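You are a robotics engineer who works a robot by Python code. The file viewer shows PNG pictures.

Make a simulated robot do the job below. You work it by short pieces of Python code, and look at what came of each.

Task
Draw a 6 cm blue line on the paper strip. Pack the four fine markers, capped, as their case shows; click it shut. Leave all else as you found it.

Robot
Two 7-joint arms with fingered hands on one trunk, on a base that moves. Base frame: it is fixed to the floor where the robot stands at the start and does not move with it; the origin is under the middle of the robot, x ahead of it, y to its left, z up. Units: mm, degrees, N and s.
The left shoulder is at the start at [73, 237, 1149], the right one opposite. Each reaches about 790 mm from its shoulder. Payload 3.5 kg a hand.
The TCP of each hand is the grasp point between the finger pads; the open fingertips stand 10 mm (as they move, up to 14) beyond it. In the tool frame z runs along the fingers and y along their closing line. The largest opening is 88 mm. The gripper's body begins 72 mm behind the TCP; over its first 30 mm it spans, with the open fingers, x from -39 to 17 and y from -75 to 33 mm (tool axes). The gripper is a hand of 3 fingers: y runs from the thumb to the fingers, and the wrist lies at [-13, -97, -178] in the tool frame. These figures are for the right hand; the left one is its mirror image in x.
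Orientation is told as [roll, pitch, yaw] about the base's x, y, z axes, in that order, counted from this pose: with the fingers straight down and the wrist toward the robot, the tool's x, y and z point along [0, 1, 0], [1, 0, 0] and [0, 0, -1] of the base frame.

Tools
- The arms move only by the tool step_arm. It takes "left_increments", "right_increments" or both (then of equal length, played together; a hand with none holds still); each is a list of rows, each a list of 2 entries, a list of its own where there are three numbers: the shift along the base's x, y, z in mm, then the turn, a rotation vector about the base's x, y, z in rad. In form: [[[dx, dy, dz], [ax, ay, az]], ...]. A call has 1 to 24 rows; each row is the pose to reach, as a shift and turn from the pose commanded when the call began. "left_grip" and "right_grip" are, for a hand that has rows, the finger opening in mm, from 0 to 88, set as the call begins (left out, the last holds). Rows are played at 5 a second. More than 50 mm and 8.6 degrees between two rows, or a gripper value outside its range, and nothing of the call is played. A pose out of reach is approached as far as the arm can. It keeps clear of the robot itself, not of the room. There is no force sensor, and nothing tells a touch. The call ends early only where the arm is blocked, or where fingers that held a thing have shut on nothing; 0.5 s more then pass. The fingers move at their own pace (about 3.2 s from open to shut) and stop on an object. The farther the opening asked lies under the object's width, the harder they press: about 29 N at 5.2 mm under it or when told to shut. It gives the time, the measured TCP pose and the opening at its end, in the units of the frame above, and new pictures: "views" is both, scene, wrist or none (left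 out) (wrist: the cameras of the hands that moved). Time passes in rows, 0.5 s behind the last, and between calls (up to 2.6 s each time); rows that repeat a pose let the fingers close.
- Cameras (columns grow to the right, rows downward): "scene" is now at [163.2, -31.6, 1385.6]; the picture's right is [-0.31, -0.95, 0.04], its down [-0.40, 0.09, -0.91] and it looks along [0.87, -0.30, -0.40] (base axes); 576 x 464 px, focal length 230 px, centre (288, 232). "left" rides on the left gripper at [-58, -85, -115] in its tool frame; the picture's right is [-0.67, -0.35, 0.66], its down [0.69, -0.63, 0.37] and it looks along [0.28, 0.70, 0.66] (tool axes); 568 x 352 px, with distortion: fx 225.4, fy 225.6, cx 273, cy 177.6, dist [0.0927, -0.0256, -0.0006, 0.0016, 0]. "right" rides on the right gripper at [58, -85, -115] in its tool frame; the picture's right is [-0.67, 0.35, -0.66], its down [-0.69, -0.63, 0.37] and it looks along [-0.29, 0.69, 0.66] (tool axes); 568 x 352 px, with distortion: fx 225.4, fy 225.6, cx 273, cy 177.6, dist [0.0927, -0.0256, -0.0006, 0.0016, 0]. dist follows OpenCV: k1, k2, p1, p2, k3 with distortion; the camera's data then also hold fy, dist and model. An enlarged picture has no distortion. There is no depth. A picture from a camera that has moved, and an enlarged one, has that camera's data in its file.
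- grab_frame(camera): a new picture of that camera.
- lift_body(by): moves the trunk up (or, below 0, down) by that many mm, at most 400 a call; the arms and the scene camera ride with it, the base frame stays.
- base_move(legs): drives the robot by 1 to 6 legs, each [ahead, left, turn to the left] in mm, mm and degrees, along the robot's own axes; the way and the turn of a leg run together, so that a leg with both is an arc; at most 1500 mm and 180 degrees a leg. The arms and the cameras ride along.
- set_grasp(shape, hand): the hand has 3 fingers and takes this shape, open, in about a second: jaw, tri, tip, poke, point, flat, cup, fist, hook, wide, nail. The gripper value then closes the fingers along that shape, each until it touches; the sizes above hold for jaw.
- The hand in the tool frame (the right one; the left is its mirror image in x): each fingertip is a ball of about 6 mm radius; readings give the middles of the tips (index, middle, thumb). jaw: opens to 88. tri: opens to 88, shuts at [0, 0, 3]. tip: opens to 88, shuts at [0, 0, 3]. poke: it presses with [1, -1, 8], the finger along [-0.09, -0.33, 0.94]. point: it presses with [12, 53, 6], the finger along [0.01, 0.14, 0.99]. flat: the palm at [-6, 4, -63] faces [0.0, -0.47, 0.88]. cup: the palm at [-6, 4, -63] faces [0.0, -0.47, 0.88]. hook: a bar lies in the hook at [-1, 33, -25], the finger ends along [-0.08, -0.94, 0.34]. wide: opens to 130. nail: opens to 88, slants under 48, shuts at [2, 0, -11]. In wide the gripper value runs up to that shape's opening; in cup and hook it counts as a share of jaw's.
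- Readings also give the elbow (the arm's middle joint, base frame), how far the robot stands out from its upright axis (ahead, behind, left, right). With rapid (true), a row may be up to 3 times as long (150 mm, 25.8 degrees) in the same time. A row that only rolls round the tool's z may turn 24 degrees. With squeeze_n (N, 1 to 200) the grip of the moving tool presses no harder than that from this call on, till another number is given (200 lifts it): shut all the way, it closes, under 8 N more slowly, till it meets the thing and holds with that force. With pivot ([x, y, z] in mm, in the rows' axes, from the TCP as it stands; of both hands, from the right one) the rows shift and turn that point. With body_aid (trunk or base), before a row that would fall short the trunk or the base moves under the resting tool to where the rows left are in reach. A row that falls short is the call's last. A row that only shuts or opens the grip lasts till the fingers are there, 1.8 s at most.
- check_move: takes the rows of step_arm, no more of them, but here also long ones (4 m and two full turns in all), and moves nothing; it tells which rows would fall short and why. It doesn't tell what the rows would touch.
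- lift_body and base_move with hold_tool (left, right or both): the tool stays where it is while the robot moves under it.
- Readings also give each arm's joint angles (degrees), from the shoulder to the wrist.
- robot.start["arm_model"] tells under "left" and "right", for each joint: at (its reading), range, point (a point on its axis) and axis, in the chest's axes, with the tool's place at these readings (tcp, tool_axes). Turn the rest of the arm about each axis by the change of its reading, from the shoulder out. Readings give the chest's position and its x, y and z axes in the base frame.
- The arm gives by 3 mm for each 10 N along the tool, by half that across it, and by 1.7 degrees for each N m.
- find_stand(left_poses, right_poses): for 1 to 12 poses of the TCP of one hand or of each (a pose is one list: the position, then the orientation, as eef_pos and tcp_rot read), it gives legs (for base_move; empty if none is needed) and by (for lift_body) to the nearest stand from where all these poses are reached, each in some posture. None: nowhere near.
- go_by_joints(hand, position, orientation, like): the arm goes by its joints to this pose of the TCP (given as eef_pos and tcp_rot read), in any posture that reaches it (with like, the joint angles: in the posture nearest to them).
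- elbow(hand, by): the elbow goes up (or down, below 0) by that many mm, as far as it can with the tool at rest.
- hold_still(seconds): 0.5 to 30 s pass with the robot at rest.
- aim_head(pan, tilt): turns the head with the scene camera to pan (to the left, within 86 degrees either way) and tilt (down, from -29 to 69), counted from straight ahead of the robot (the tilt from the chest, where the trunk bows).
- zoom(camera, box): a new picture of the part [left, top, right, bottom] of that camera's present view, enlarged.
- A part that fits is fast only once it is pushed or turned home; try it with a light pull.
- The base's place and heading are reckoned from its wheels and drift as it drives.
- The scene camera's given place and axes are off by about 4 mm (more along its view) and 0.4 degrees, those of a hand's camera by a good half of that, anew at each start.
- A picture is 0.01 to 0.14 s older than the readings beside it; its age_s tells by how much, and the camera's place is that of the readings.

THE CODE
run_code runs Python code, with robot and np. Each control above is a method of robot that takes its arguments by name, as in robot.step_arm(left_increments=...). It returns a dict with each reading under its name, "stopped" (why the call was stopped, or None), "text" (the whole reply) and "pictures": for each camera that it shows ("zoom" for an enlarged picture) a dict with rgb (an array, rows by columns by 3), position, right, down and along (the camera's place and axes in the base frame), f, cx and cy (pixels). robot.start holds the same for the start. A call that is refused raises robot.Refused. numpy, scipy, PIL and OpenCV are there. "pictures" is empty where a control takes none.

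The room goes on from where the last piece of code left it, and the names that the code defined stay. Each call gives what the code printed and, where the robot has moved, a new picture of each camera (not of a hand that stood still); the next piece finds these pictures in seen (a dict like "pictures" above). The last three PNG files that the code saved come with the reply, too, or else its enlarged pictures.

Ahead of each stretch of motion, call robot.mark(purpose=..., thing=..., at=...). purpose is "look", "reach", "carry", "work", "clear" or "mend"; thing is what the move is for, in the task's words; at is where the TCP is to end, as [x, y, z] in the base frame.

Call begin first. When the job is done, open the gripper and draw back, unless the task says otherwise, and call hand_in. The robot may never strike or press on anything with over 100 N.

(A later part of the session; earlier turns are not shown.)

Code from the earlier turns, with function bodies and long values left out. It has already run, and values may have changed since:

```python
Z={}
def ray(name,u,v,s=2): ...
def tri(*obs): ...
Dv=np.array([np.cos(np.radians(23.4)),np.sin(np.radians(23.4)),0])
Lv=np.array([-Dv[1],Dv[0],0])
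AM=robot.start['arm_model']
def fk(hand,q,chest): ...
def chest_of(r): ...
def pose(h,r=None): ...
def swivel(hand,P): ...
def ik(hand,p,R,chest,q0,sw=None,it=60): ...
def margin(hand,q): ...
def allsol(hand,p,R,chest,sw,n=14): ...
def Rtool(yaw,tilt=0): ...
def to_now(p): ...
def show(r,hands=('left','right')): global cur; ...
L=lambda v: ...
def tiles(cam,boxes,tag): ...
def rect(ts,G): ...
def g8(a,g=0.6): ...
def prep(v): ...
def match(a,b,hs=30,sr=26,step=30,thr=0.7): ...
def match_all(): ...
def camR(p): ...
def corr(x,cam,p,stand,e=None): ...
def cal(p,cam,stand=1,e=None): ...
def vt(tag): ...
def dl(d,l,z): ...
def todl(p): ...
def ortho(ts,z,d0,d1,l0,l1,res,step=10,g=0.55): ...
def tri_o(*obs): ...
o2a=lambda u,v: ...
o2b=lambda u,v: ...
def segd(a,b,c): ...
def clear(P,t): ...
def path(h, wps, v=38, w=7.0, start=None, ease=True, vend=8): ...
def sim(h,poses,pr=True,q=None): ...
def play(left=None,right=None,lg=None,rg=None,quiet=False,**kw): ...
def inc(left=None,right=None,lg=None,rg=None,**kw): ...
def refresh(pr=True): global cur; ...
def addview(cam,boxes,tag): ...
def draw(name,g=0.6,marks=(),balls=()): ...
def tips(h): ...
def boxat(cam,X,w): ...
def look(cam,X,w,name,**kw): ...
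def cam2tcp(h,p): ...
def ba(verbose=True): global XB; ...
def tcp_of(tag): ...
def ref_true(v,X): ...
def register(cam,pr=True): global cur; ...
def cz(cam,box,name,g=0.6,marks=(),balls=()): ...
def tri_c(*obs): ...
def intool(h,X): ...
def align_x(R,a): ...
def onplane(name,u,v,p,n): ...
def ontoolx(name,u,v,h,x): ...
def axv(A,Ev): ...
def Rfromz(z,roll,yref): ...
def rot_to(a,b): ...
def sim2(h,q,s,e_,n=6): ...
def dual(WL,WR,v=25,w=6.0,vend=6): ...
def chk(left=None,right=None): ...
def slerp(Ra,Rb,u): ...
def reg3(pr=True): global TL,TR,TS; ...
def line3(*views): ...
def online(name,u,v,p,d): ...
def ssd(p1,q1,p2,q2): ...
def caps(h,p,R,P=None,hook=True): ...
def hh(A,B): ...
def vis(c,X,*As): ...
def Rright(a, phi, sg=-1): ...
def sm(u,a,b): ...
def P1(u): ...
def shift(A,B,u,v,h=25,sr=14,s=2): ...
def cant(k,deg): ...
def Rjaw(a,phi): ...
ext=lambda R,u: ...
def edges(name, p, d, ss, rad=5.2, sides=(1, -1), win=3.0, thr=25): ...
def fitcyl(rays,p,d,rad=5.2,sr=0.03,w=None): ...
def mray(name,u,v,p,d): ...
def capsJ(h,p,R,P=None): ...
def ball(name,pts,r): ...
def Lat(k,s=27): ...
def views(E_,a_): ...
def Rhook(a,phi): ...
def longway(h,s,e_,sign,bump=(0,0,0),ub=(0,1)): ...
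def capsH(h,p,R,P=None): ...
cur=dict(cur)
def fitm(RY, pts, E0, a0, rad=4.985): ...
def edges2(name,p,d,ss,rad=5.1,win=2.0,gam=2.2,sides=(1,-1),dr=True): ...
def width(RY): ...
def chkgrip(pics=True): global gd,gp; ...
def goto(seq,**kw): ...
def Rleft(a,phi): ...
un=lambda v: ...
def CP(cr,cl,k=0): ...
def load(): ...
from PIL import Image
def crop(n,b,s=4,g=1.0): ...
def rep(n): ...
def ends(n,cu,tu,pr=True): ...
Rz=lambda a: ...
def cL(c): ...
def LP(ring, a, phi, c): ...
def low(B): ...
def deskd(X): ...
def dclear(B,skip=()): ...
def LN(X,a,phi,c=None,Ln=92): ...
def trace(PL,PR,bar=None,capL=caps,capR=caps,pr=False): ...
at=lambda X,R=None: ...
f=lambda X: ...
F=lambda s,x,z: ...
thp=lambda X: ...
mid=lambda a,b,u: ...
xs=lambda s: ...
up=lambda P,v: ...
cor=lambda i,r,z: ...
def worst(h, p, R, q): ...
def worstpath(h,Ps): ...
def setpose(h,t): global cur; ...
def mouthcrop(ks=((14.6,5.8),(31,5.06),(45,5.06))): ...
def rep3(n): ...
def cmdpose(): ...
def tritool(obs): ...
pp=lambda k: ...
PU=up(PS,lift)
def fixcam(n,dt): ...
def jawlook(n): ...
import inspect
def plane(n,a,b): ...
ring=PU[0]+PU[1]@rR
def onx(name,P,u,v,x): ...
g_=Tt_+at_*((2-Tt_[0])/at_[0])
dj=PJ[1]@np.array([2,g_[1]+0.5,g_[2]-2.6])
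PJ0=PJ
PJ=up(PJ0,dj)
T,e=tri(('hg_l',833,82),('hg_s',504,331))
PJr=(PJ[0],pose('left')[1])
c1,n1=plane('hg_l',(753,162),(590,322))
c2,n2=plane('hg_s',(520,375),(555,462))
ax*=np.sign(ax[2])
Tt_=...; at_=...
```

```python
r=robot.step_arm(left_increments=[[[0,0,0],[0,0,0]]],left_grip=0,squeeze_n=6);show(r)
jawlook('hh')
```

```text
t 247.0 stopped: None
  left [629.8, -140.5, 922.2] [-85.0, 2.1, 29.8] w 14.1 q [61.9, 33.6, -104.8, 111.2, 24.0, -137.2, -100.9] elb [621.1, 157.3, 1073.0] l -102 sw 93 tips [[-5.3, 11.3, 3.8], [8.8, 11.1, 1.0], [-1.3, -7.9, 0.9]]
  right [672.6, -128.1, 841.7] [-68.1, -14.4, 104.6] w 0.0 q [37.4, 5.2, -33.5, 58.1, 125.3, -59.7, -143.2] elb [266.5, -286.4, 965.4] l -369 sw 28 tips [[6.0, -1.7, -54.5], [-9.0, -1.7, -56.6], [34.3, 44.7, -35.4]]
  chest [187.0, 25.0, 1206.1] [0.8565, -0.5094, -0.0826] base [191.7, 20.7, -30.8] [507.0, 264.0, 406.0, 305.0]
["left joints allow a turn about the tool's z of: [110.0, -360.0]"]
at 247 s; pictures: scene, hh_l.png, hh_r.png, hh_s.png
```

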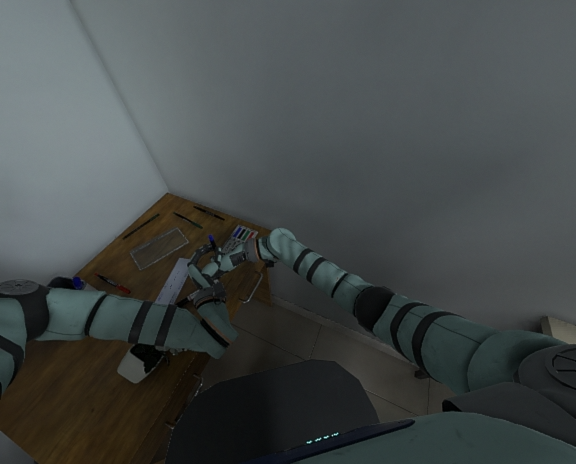

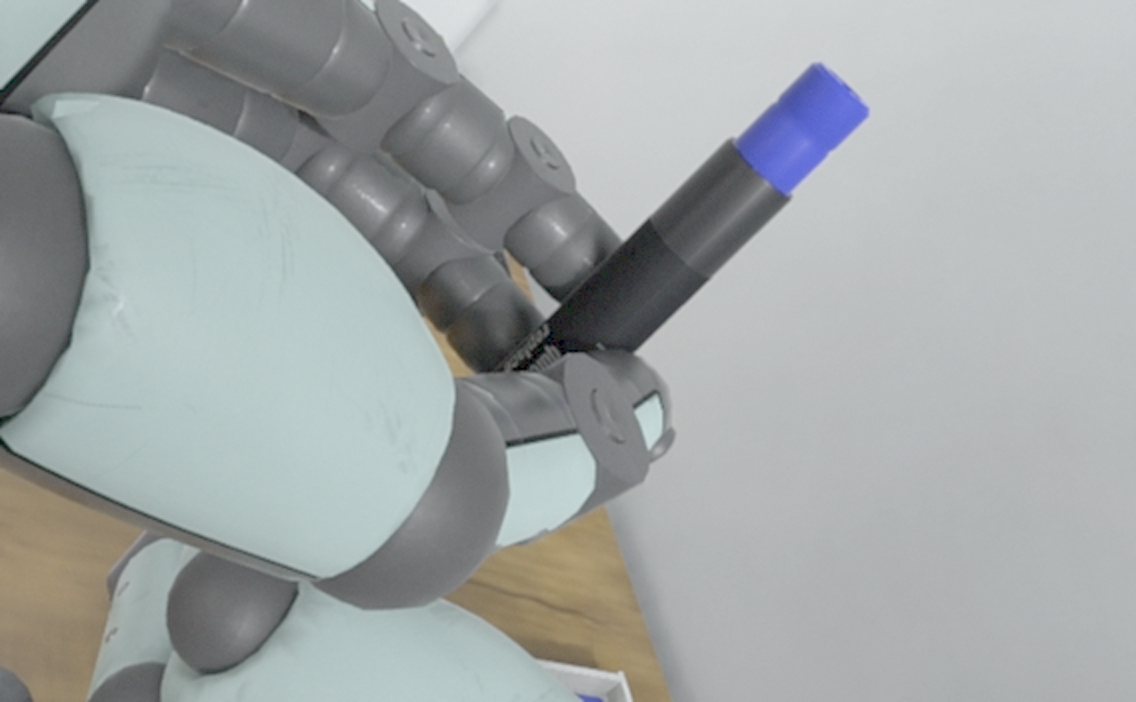

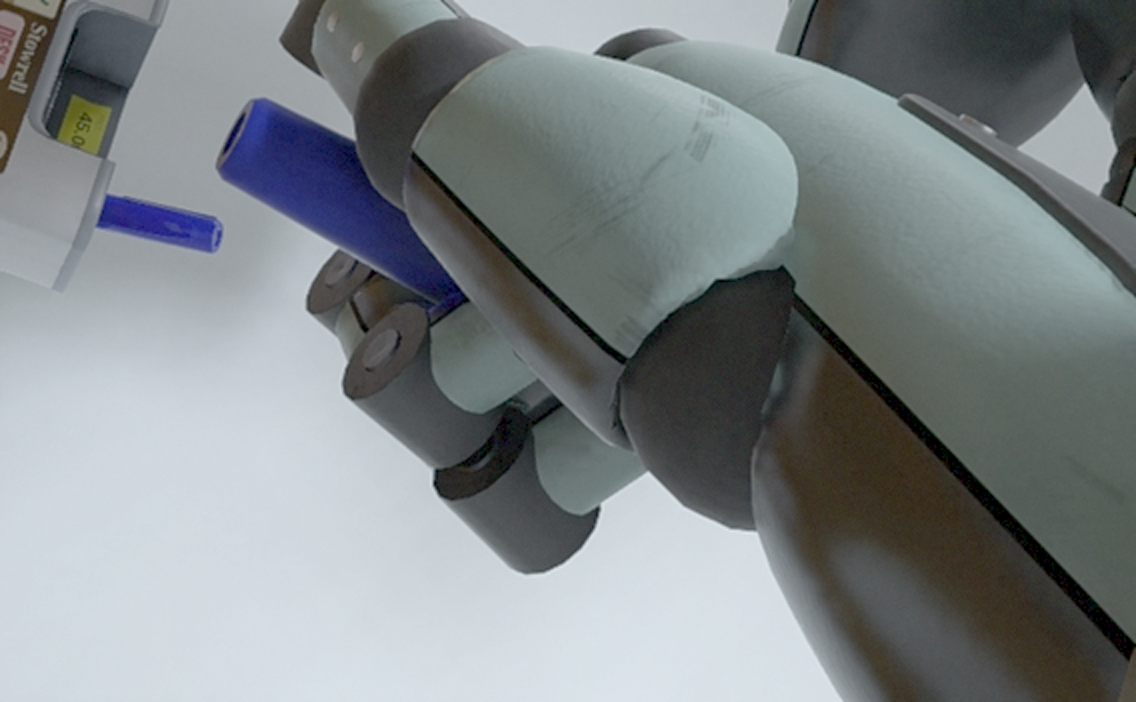

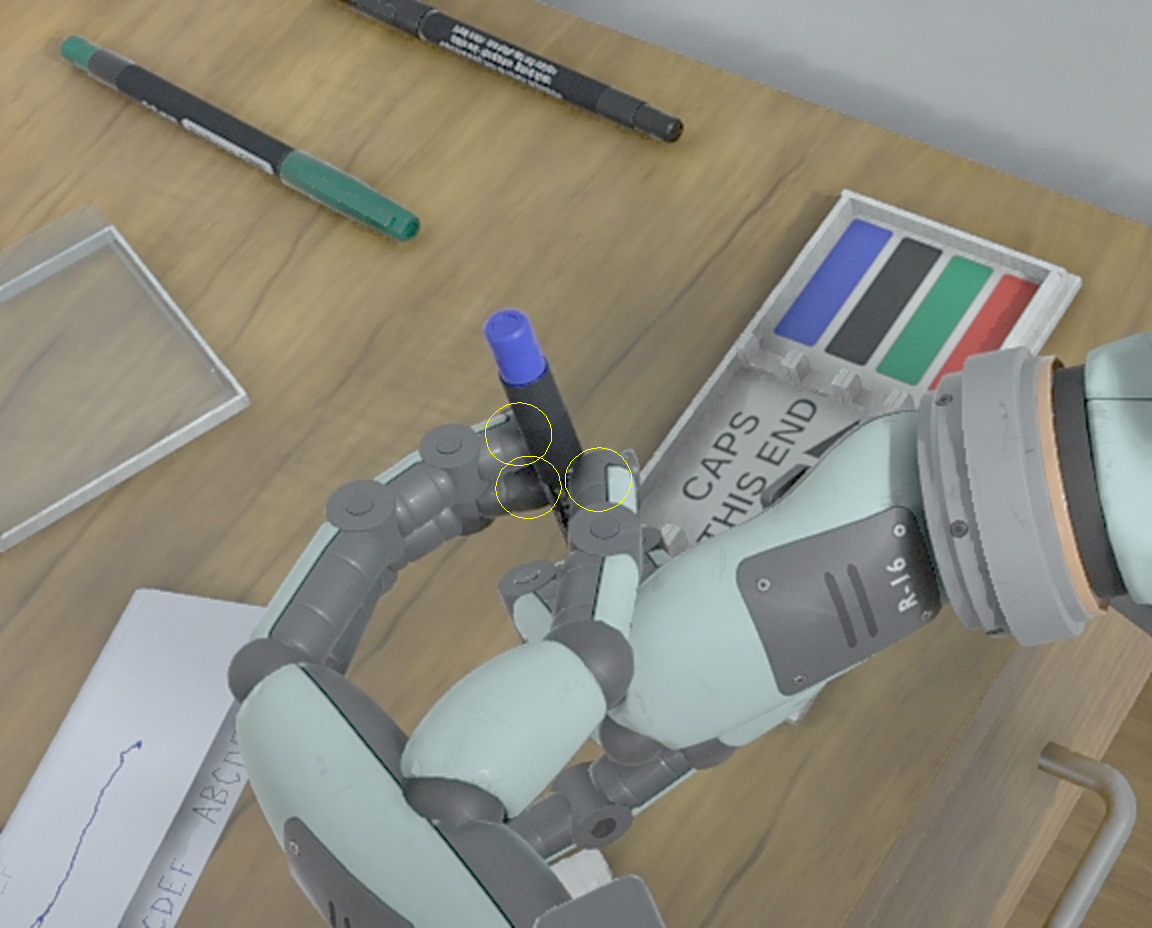

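```python
robot.mark(purpose='clear',thing='blue marker',at=L(PU[0]))
r=robot.step_arm(right_increments=[[[0,0,0],[0,0,0]]],right_grip=18);show(r)
jawlook('hi')
```

```text
t 248.1 stopped: None
  left [629.9, -140.6, 922.2] [-85.0, 2.0, 29.7] w 13.8 q [61.9, 33.6, -104.8, 111.2, 24.0, -137.1, -100.9] elb [621.1, 157.3, 1073.0] l -102 sw 93 tips [[-5.3, 10.3, 2.4], [8.8, 11.1, 1.0], [0.3, -7.8, 1.6]]
  right [672.4, -128.1, 841.7] [-68.1, -14.4, 104.6] w 9.0 q [37.4, 5.2, -33.5, 58.1, 125.3, -59.7, -143.2] elb [263.9, -293.0, 961.9] l -374 sw 28 tips [[5.6, 4.0, -36.9], [-9.2, 3.6, -34.8], [40.5, 41.3, -34.8]]
  chest [187.0, 25.0, 1206.1] [0.8566, -0.5094, -0.0826] base [191.7, 20.7, -30.8] [507.0, 264.0, 406.0, 305.0]
["right joints allow a turn about the tool's z of: [60.0, -120.0]"]
at 248 s; pictures: scene, right, hi_l.png, hi_r.png, hi_s.png
```

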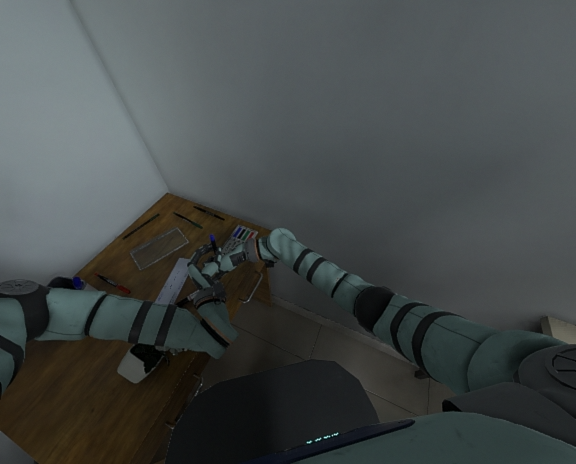

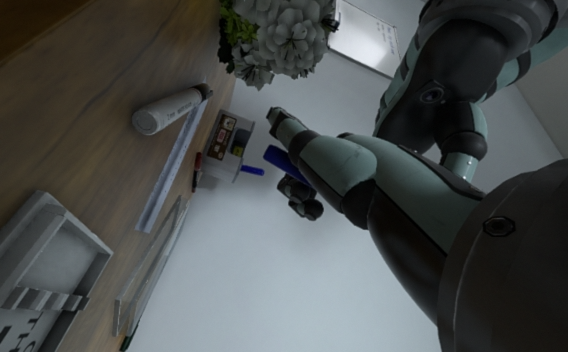

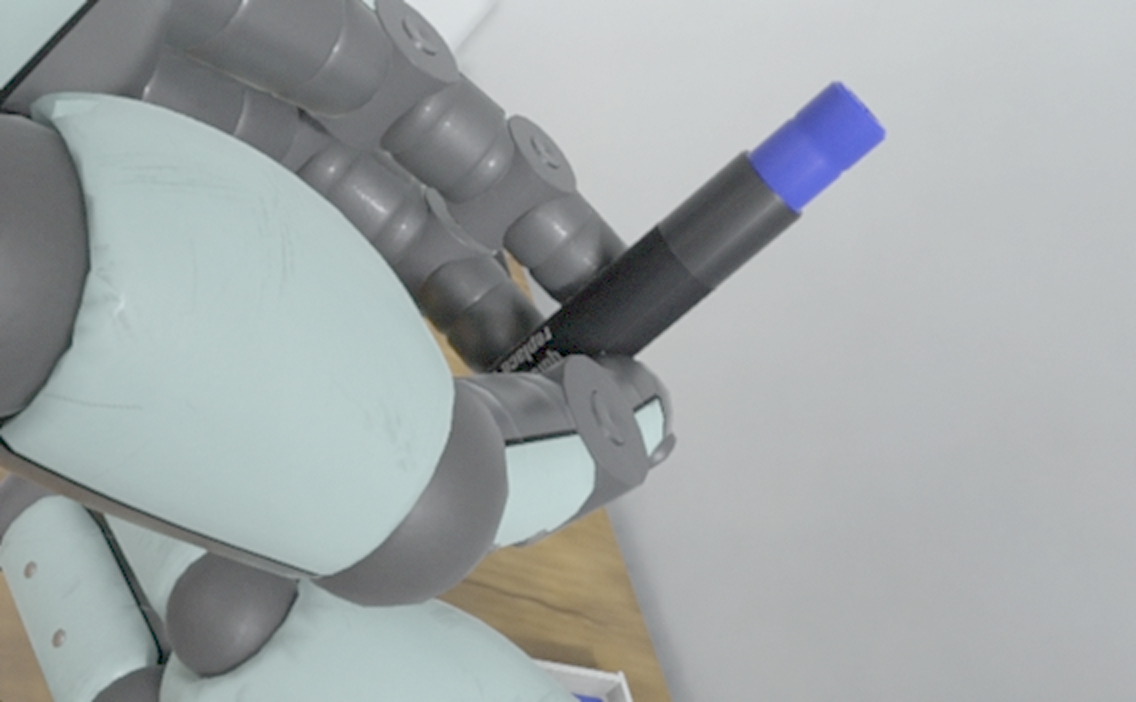

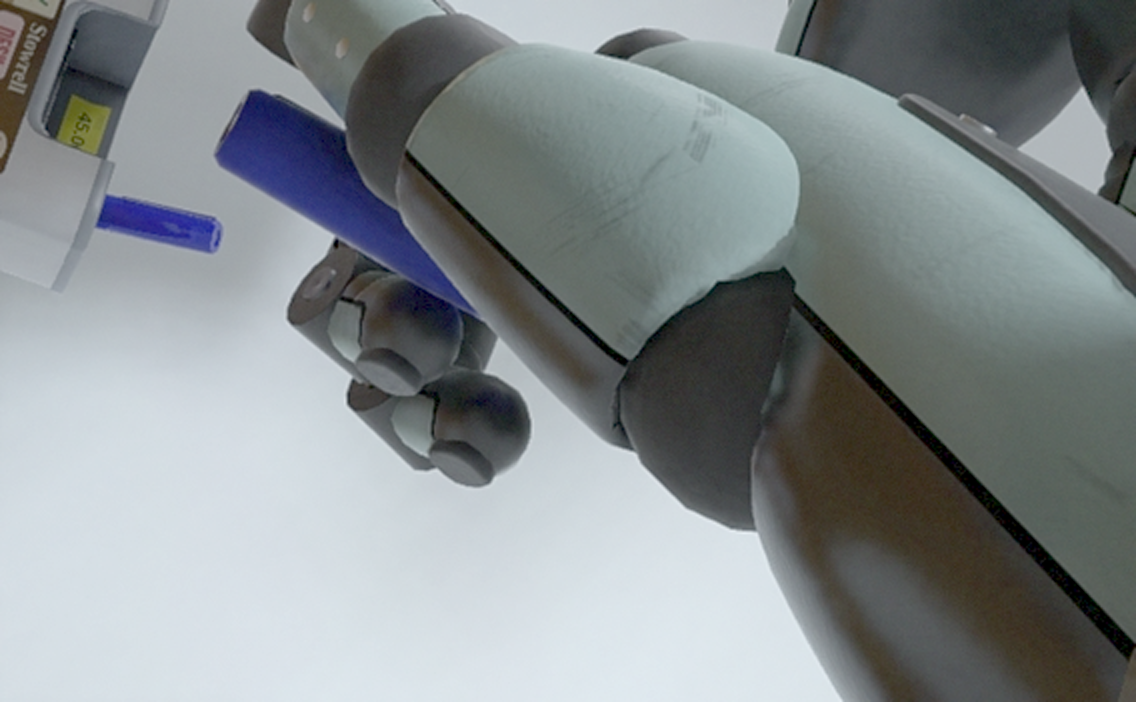

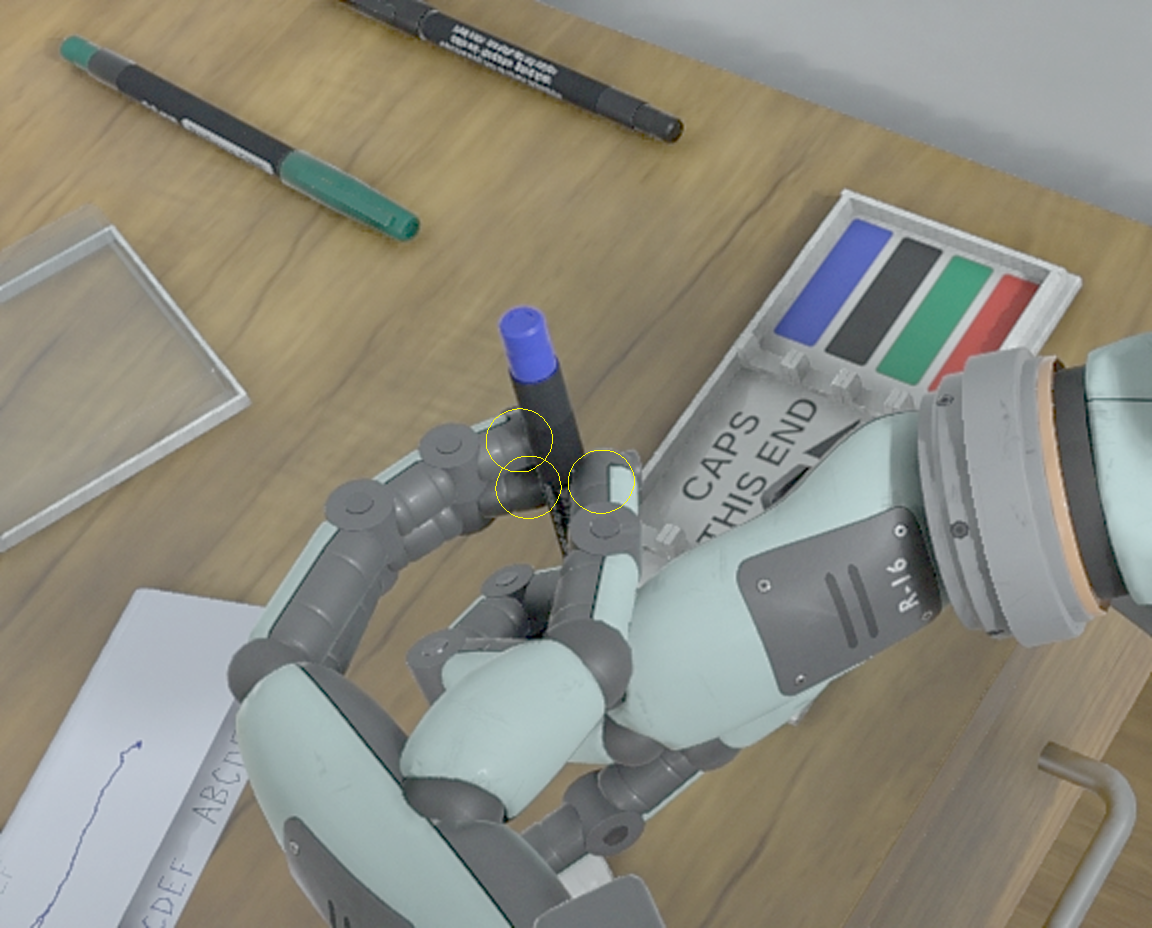

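```python
fixcam('hi_l',PJ[0]-pose('left')[0])
T,e=tri(('hi_l',860,110),('hi_s',523,326));PJr=(PJ[0],pose('left')[1]);print(T,e,'in tool',PJr[1].T@(T-PJr[0]))
c1,n1=plane('hi_l',(775,182),(603,330));c2,n2=plane('hi_s',(536,370),(559,456))
ax=un(np.cross(n1,n2));ax*=np.sign(ax[2]);print(ax,'in tool',PJr[1].T@ax)
Tt_=PJr[1].T@(T-PJr[0]);at_=PJr[1].T@ax;print([Tt_+at_*((x-Tt_[0])/at_[0]) for x in (-5,-0.9,10.5)])
print('in right tool',[PU[1].T@(T-ax*s-PU[0]) for s in (70,85,105,125,143)])
draw('hi_r',0.5,marks=[T-ax*s+pose('right')[0]-PU[0] for s in (105,125,143)])
```

```text
[ 634.04 -144.15  965.5 ] [0.09 0.09] in tool [-42.69   0.33   3.86]
[ 0.27 -0.18  0.95] in tool [-0.97  0.11  0.2 ]
[array([-5.  , -3.89, -4.05]), array([-0.9 , -4.34, -4.91]), array([10.5 , -5.62, -7.3 ])]
in right tool [array([-29.25,  23.91, -69.06]), array([-14.47,  23.86, -66.54]), array([  5.25,  23.78, -63.19]), array([ 24.97,  23.71, -59.83]), array([ 42.71,  23.65, -56.81])]
at 248 s; pictures: hi_r.png
```

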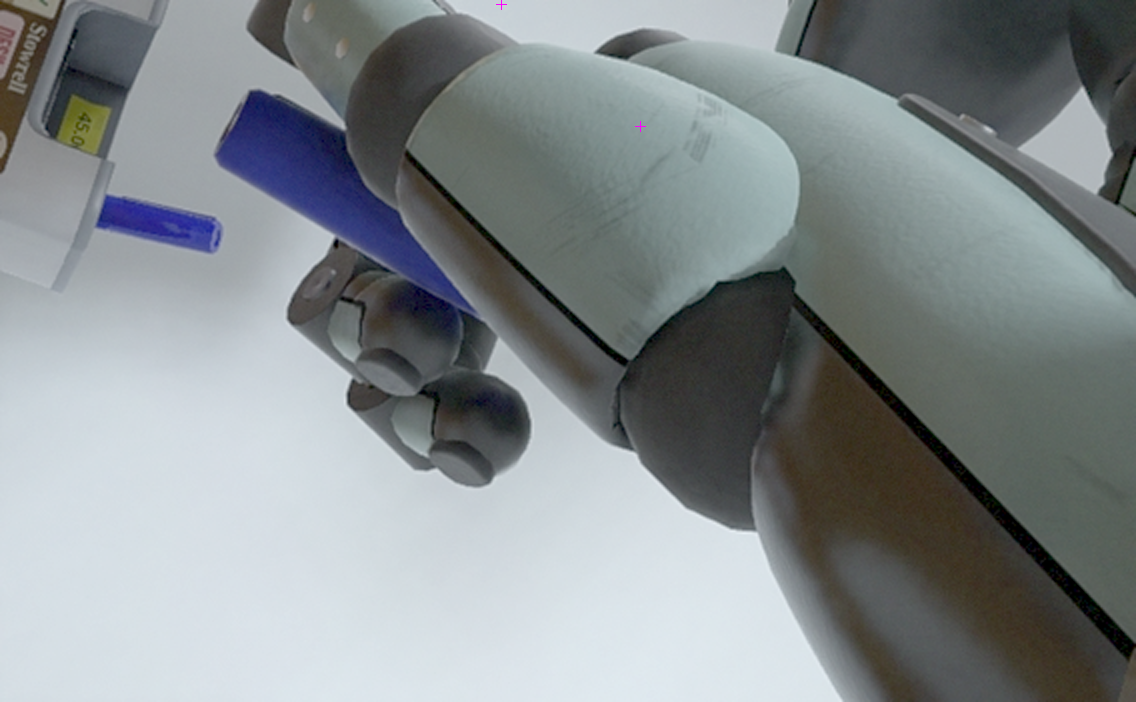

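```python
fixcam('hi_r',PU[0]-pose('right')[0])
c,d=ray('hi_r',233,123)
for nm,(cc,nn) in dict(l=(c1,n1),s=(c2,n2)).items():
    Ec=c+d*((cc-c)@nn)/(d@nn);print(nm,Ec,np.linalg.norm(Ec-T),PU[1].T@(Ec-PU[0]))
c3,n3=plane('hi_r',(240,127),(352,192))
ax=un(np.cross(n2,n3));ax*=np.sign(ax[2]);print(ax);ax_=un(np.cross(n1,n3));ax_*=np.sign(ax_[2]);print(ax_)
ax=un(ax+ax_)
at_=PJr[1].T@ax;print(at_,[Tt_+at_*((x-Tt_[0])/at_[0]) for x in (-5,-0.9,10.5)])
print('in right tool',[PU[1].T@(T-ax*s-PU[0]) for s in (70,85,105,125,143)])
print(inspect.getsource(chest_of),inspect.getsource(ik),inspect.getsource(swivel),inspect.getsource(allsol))
print([(j['range']) for j in AM['left']['joints']] if 'joints' in AM['left'] else AM['left'])
```

```text
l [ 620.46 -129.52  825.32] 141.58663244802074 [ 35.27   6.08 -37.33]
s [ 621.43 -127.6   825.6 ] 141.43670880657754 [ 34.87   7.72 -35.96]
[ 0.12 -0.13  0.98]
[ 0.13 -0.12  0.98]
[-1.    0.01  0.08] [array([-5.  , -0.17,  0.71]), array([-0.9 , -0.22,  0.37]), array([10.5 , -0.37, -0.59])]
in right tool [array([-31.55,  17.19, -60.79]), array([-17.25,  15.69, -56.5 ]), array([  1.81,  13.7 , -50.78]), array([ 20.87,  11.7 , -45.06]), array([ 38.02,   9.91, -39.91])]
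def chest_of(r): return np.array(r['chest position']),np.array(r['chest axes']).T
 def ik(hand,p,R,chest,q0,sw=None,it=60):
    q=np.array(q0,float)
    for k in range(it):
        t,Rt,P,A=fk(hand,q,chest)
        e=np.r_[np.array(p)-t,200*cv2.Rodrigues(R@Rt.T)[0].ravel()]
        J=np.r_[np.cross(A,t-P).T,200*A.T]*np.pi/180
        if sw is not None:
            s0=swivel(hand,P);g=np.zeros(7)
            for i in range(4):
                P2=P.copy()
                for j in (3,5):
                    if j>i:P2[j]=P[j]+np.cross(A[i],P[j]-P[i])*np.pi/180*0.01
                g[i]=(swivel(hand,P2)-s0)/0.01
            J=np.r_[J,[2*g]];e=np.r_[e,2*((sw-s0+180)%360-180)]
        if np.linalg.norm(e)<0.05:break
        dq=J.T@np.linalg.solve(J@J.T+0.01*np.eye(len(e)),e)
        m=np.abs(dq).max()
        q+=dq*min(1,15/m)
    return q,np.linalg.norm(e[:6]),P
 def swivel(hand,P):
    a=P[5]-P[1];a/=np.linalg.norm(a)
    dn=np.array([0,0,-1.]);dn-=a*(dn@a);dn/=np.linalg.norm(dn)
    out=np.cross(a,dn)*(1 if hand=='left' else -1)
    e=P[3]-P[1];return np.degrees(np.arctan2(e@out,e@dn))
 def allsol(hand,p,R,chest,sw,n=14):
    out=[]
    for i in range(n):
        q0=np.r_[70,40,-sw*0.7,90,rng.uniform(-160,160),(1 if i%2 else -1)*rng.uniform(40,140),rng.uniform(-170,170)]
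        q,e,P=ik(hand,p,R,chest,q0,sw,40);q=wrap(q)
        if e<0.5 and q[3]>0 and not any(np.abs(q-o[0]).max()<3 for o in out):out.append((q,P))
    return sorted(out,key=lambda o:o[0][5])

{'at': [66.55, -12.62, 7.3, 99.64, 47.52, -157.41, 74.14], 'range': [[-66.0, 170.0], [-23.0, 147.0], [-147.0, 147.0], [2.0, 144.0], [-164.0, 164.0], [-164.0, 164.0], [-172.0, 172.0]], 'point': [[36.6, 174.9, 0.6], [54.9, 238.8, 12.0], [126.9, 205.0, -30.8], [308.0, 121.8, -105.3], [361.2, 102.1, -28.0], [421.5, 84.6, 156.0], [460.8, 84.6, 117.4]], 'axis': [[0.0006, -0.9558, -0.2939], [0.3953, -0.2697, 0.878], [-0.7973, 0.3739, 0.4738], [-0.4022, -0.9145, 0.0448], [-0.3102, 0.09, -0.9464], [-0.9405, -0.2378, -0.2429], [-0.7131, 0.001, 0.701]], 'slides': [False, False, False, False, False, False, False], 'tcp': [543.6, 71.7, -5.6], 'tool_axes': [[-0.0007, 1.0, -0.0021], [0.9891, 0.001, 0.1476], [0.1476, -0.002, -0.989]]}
at 248 s; pictures: none, as the robot has not moved
```

```python
def chest_at(bx,by,hd,dz=0):
    c,A=chest_of(cur);b=np.array(cur['robot x, y, heading']);Q=Rz(hd-b[2]) if abs(Rz(90)[1,0]-1)<1e-6 else Rz(np.radians(hd-b[2]))
    return Q@(c-np.r_[b[:2],0])+np.array([bx,by,dz]),Q@A
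print(Rz(90).round(2))
KEY=dict(blue=(dl(588,-467,770),Rtool(-156.6)),kpick=(dl(735,-578,743),Rtool(-70.5)),kpl=(dl(571,-490,760),Rtool(-156.6)),rpick=(dl(830,-223,743),Rtool(-67)),rpl=(dl(537,-490,760),Rtool(-156.6)),
 gpick=(dl(780,-516,743),Rtool(-73.5)),gpl=(dl(554,-490,760),Rtool(23.4)),lpick=(dl(794,-382,760),Rtool(0)),lpl=(dl(562.5,-494.5,765),Rtool(23.4)))
def seqsim(ch,sw0,pr=False):
    ks=list(KEY.items());p0=up(ks[0][1],(0,0,150))
    S=[s for s in allsol('left',*p0,ch,sw0) if s[0][5]<0]
    if not S:return None
    q=S[0][0];prev=p0;o=[]
    for k,P_ in ks:
        W=[up(prev,(0,0,50 if k!='blue' else 0)),up(P_,(0,0,50)),P_];ps=path('left',W,start=prev,v=45,w=9,ease=False);oo=[]
        for pp_ in ps:
            q,e,P=ik('left',*pp_,ch,q,it=15);oo.append([margin('left',q) if e<1 else -99,q[5],-abs(q[4]),q[3],-q[5]])
        o+=oo;prev=P_
        if pr:print(k,q.round(),round(swivel('left',P)),np.min(oo,0).round())
    return np.min(o,0).round()
for bd_,bl_,hd,dz in [(184,-137,-60,0),(184,-137,-60,-50),(184,-200,-45,0),(184,-250,-31,0),(150,-200,-50,0),(150,-200,-50,-40)]:
    b=dl(bd_,bl_,0);ch=chest_at(b[0],b[1],hd,dz);P=fk('left',cur['left_joint angles'],ch)[2]
    print((bd_,bl_,hd,dz),'shoulder',todl(P[1]).round());print(seqsim(ch,95,True))
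```

```text
[[ 0. -1.  0.]
 [ 1.  0.  0.]
 [ 0.  0.  1.]]
(184, -137, -60, 0) shoulder [ 429. -157. 1212.]
blue [ 25.  64. -42.  79. 131. -79. -77.] 90 [  24.  -83. -140.   79.   79.]
kpick [ 31.  61. -50.  56. 107. -29. -23.] 97 [  30.  -80. -134.   56.   29.]
kpl [ 29.  59. -45.  74. 130. -79. -76.] 88 [  31.  -80. -133.   66.   29.]
rpick [-37.  71.  -7.  73. 165. -31. -90.] 126 [  -4.  -80. -168.   73.   30.]
rpl [ 31.  60. -51.  80. 128. -72. -73.] 90 [  -4.  -73. -168.   80.   30.]
gpick [ 23.  67. -45.  57. 128. -31. -46.] 103 [  32.  -73. -132.   57.   30.]
gpl [  22.   40.  -41.   99.   63. -137.  175.] 57 [ -10. -155. -126.   67.   15.]
lpick [ -5.  76. -30.  97.  38. -62. 121.] 109 [  -9. -153.  -73.   97.   62.]
lpl [  23.   41.  -40.   99.   63. -137.  173.] 59 [  -9. -153.  -75.   99.   64.]
[ -10. -155. -168.   56.   15.]
(184, -137, -60, -50) shoulder [ 429. -157. 1162.]
blue [ 25.  70. -40.  87. 135. -81. -71.] 92 [  18.  -86. -146.   87.   81.]
kpick [ 32.  69. -51.  67. 102. -31. -11.] 100 [  26.  -82. -138.   67.   31.]
kpl [ 30.  66. -44.  83. 133. -80. -70.] 89 [  28.  -82. -136.   75.   33.]
rpick [-49.  81.  -3.  82. 182. -29. -98.] 136 [ -19.  -82. -183.   82.   29.]
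rpl [ 32.  66. -49.  88. 130. -74. -67.] 91 [ -21.  -76. -185.   87.   29.]
gpick [ 23.  76. -47.  68. 125. -30. -36.] 108 [  30.  -76. -134.   68.   30.]
gpl [  34.   52.  -54.  108.   85. -142.  191.] 74 [ -28. -148. -125.   75.   19.]
lpick [ -8.  86. -27. 105.  45. -64. 123.] 114 [ -28. -151.  -98.  105.   63.]
lpl [  26.   46.  -40.  107.   81. -151.  186.] 63 [ -28. -158. -100.  107.   63.]
[ -28. -158. -185.   67.   19.]
(184, -200, -45, 0) shoulder [ 425. -156. 1212.]
blue [ 42.  58. -62.  78. 133. -77. -79.] 93 [  23.  -82. -141.   78.   77.]
kpick [ 47.  53. -69.  55. 113. -27. -27.] 101 [  29.  -79. -135.   55.   27.]
kpl [ 45.  53. -64.  74. 132. -77. -78.] 91 [  30.  -78. -134.   66.   27.]
rpick [-11.  81. -36.  72. 174. -33. -96.] 131 [ -15.  -78. -179.   72.   31.]
rpl [ 46.  52. -67.  79. 129. -72. -74.] 91 [ -15.  -73. -179.   79.   31.]
gpick [ 39.  59. -61.  55. 128. -33. -47.] 102 [  33.  -73. -131.   55.   32.]
gpl [  32.   35.  -55.   99.   62. -136.  174.] 59 [ -10. -152. -125.   66.   17.]
lpick [ 17.  74. -50.  97.  38. -62. 117.] 106 [  -8. -151.  -72.   97.   62.]
lpl [  32.   36.  -54.   99.   63. -135.  172.] 59 [  -8. -151.  -74.   99.   66.]
[ -15. -152. -179.   55.   17.]
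(184, -250, -31, 0) shoulder [ 408. -149. 1212.]
blue [ 54.  47. -73.  73. 135. -80. -81.] 93 [  22.  -85. -142.   73.   80.]
kpick [ 56.  40. -76.  47. 121. -31. -37.] 98 [  27.  -82. -137.   47.   30.]
kpl [ 55.  42. -73.  69. 134. -80. -81.] 91 [  28.  -81. -136.   59.   30.]
rpick [ 15.  77. -53.  66. 162. -39. -85.] 122 [   1.  -81. -163.   66.   38.]
rpl [ 54.  42. -75.  75. 130. -75. -76.] 90 [   1.  -76. -163.   74.   38.]
gpick [ 50.  47. -68.  46. 130. -39. -52.] 96 [  32.  -77. -132.   46.   38.]
gpl [  39.   30.  -65.   97.   60. -132.  169.] 60 [  -3. -146. -126.   59.   14.]
lpick [ 34.  67. -64.  93.  38. -60. 109.] 101 [  -2. -145.  -68.   93.   60.]
lpl [  40.   30.  -65.   97.   60. -131.  168.] 61 [  -2. -144.  -71.   97.   65.]
[  -3. -146. -163.   46.   14.]
(150, -200, -50, 0) shoulder [ 394. -178. 1212.]
blue [ 32.  62. -50.  77. 134. -83. -81.] 92 [  21.  -87. -143.   77.   83.]
kpick [ 38.  56. -54.  51. 116. -33. -36.] 95 [  27.  -84. -137.   51.   33.]
kpl [ 35.  57. -52.  73. 132. -82. -80.] 89 [  29.  -84. -135.   62.   33.]
rpick [-18.  76. -24.  61. 172. -43. -92.] 127 [ -12.  -84. -176.   61.   41.]
rpl [ 36.  58. -55.  79. 129. -77. -76.] 90 [ -12.  -78. -176.   69.   40.]
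gpick [ 31.  60. -47.  48. 131. -40. -54.] 97 [  30.  -78. -134.   48.   39.]
gpl [  24.   42.  -47.  102.   59. -132.  168.] 61 [  -2. -146. -129.   60.   13.]
lpick [  6.  77. -40.  93.  38. -55. 112.] 110 [  -1. -144.  -68.   93.   55.]
lpl [  25.   42.  -46.  102.   59. -131.  167.] 62 [  -1. -145.  -70.  100.   57.]
[ -12. -146. -176.   48.   13.]
(150, -200, -50, -40) shoulder [ 394. -178. 1172.]
blue [ 33.  67. -49.  83. 136. -84. -76.] 93 [  17.  -90. -147.   83.   84.]
kpick [ 39.  63. -56.  61. 112. -33. -25.] 98 [  24.  -86. -140.   61.   33.]
kpl [ 37.  63. -52.  80. 135. -83. -75.] 90 [  26.  -85. -138.   69.   35.]
rpick [-23.  86. -27.  69. 186. -40. -98.] 138 [ -29.  -85. -193.   69.   40.]
rpl [ 37.  62. -53.  86. 131. -79. -71.] 90 [ -29.  -80. -193.   75.   39.]
gpick [ 31.  68. -49.  59. 129. -39. -45.] 101 [  29.  -80. -135.   59.   39.]
gpl [  32.   50.  -54.  109.   74. -138.  180.] 71 [ -18. -146. -128.   67.   20.]
lpick [  4.  83. -37.  99.  43. -57. 113.] 112 [ -16. -149.  -87.   99.   57.]
lpl [  27.   46.  -46.  108.   71. -141.  175.] 64 [ -15. -152.  -87.  105.   58.]
[ -29. -152. -193.   59.   20.]
at 248 s; pictures: none, as the robot has not moved
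```

```python
cz('scene',[150,180,500,462],'fl_s',g=0.4);
p=robot.grab_frame(camera='scene')['pictures']['scene'];Z['fl_f']=cal(p,'scene');draw('fl_f',0.4)
```

```text
at 248 s; pictures: fl_s.png, fl_f.png
```

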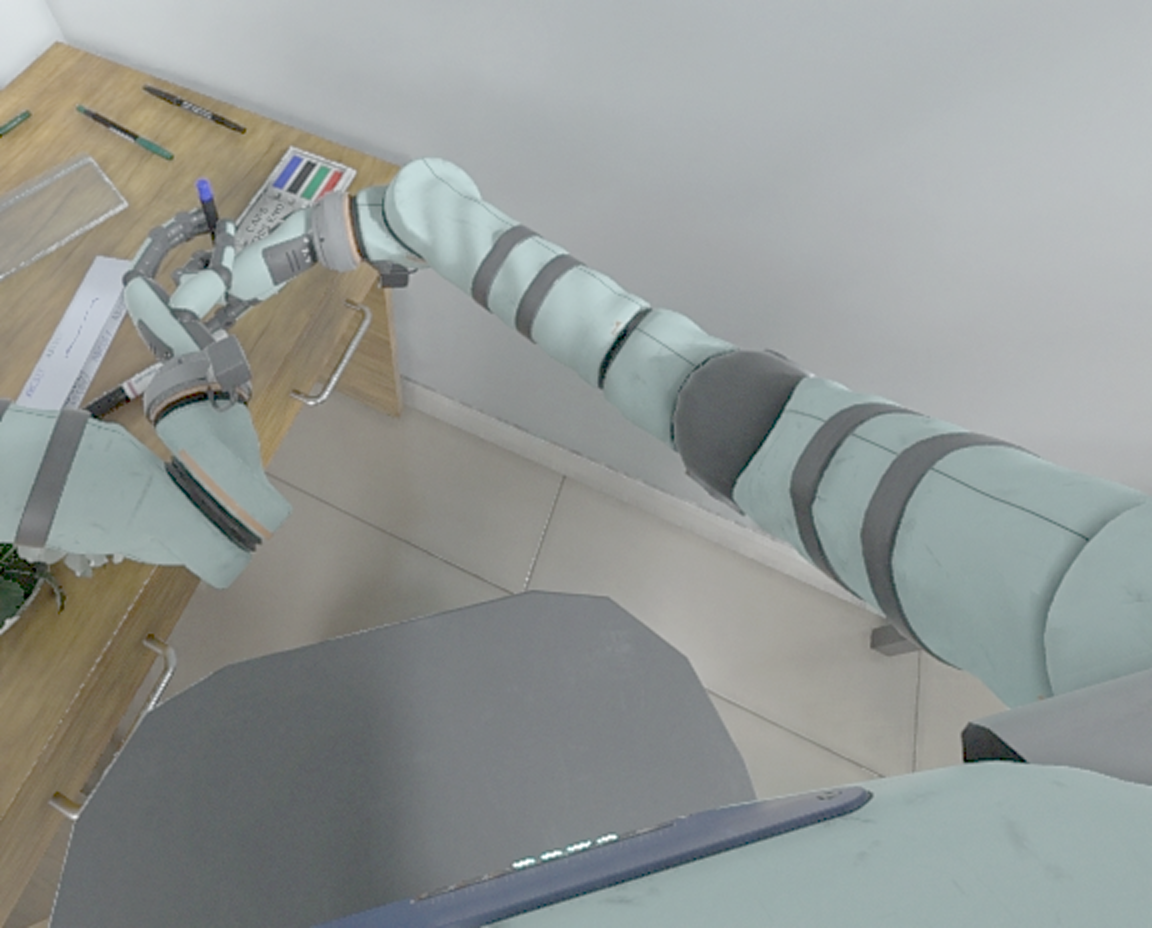

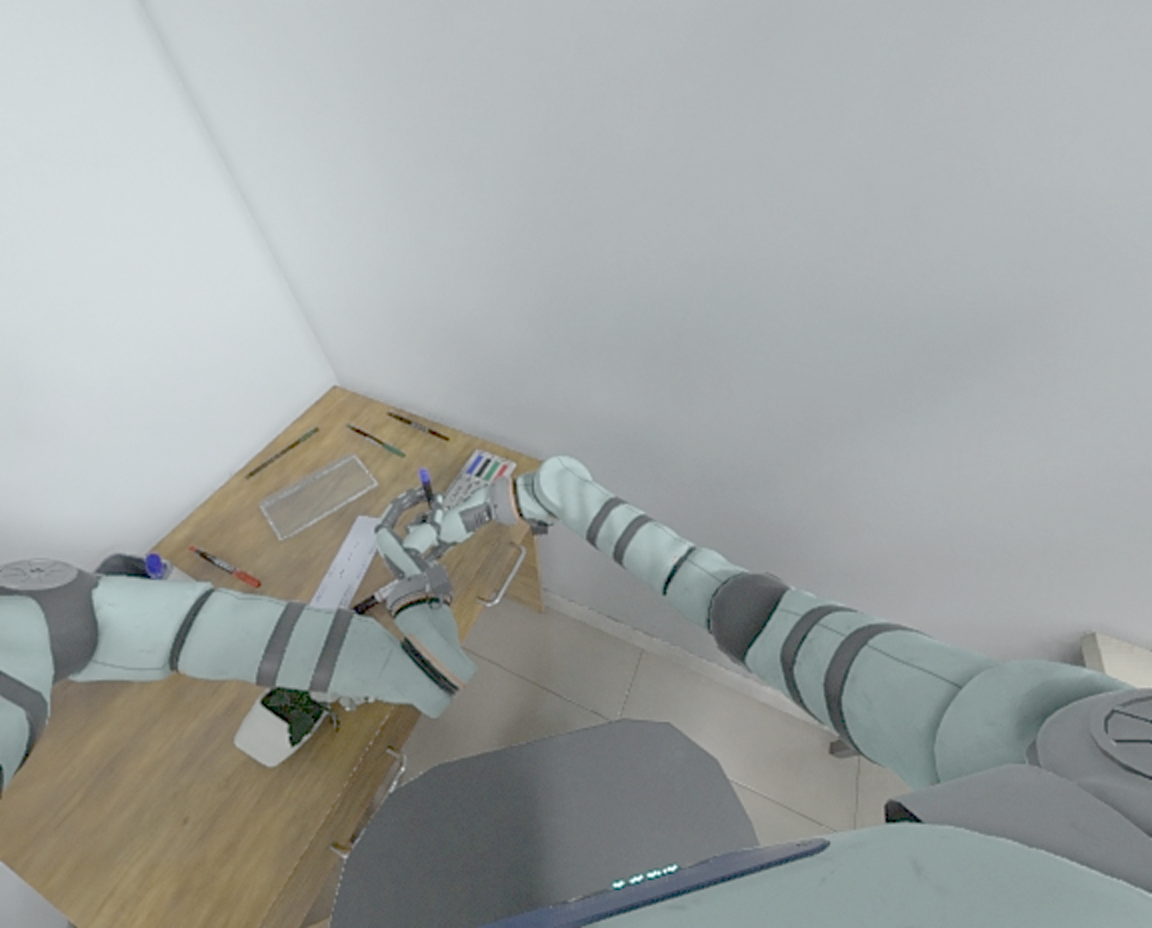

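```python
for nm,uv in dict(bracket=(888,637),skirt=(565,470),deskleg=(400,412)).items():
    c,d=ray('fl_s',*uv);print(nm,todl(c+d*(0-c[2])/d[2]),todl(c+d*(-625-c@Lv)/(d@Lv)))
for uv in [(1095,632),(1082,645),(1085,668),(1150,650)]:
    c,d=ray('fl_f',*uv);print(uv,[todl(c+d*(l_-c@Lv)/(d@Lv)).round() for l_ in (-625,-590,-520,-450)])
cz('scene',[470,280,576,365],'fl_t',g=0.5);
Image.fromarray(g8(robot.start['pictures']['scene']['rgb'],0.5)).resize((1152,928)).save('st_s.png')
```

```text
bracket [-362.58 -579.4     0.  ] [-427.74 -625.   -152.28]
skirt [ 194.06 -615.17    0.  ] [ 193.11 -625.    -30.25]
deskleg [ 511.24 -589.42    0.  ] [ 533.81 -625.   -116.05]
(1095, 632) [array([-334., -625.,  785.]), array([-291., -590.,  832.]), array([-205., -520.,  925.]), array([-119., -450., 1018.])]
(1082, 645) [array([-349., -625.,  746.]), array([-305., -590.,  796.]), array([-216., -520.,  895.]), array([-128., -450.,  993.])]
(1085, 668) [array([-393., -625.,  694.]), array([-345., -590.,  747.]), array([-250., -520.,  854.]), array([-156., -450.,  960.])]
(1150, 650) [array([-393., -625.,  788.]), array([-346., -590.,  834.]), array([-251., -520.,  927.]), array([-156., -450., 1019.])]
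at 248 s; pictures: fl_t.png, st_s.png
```

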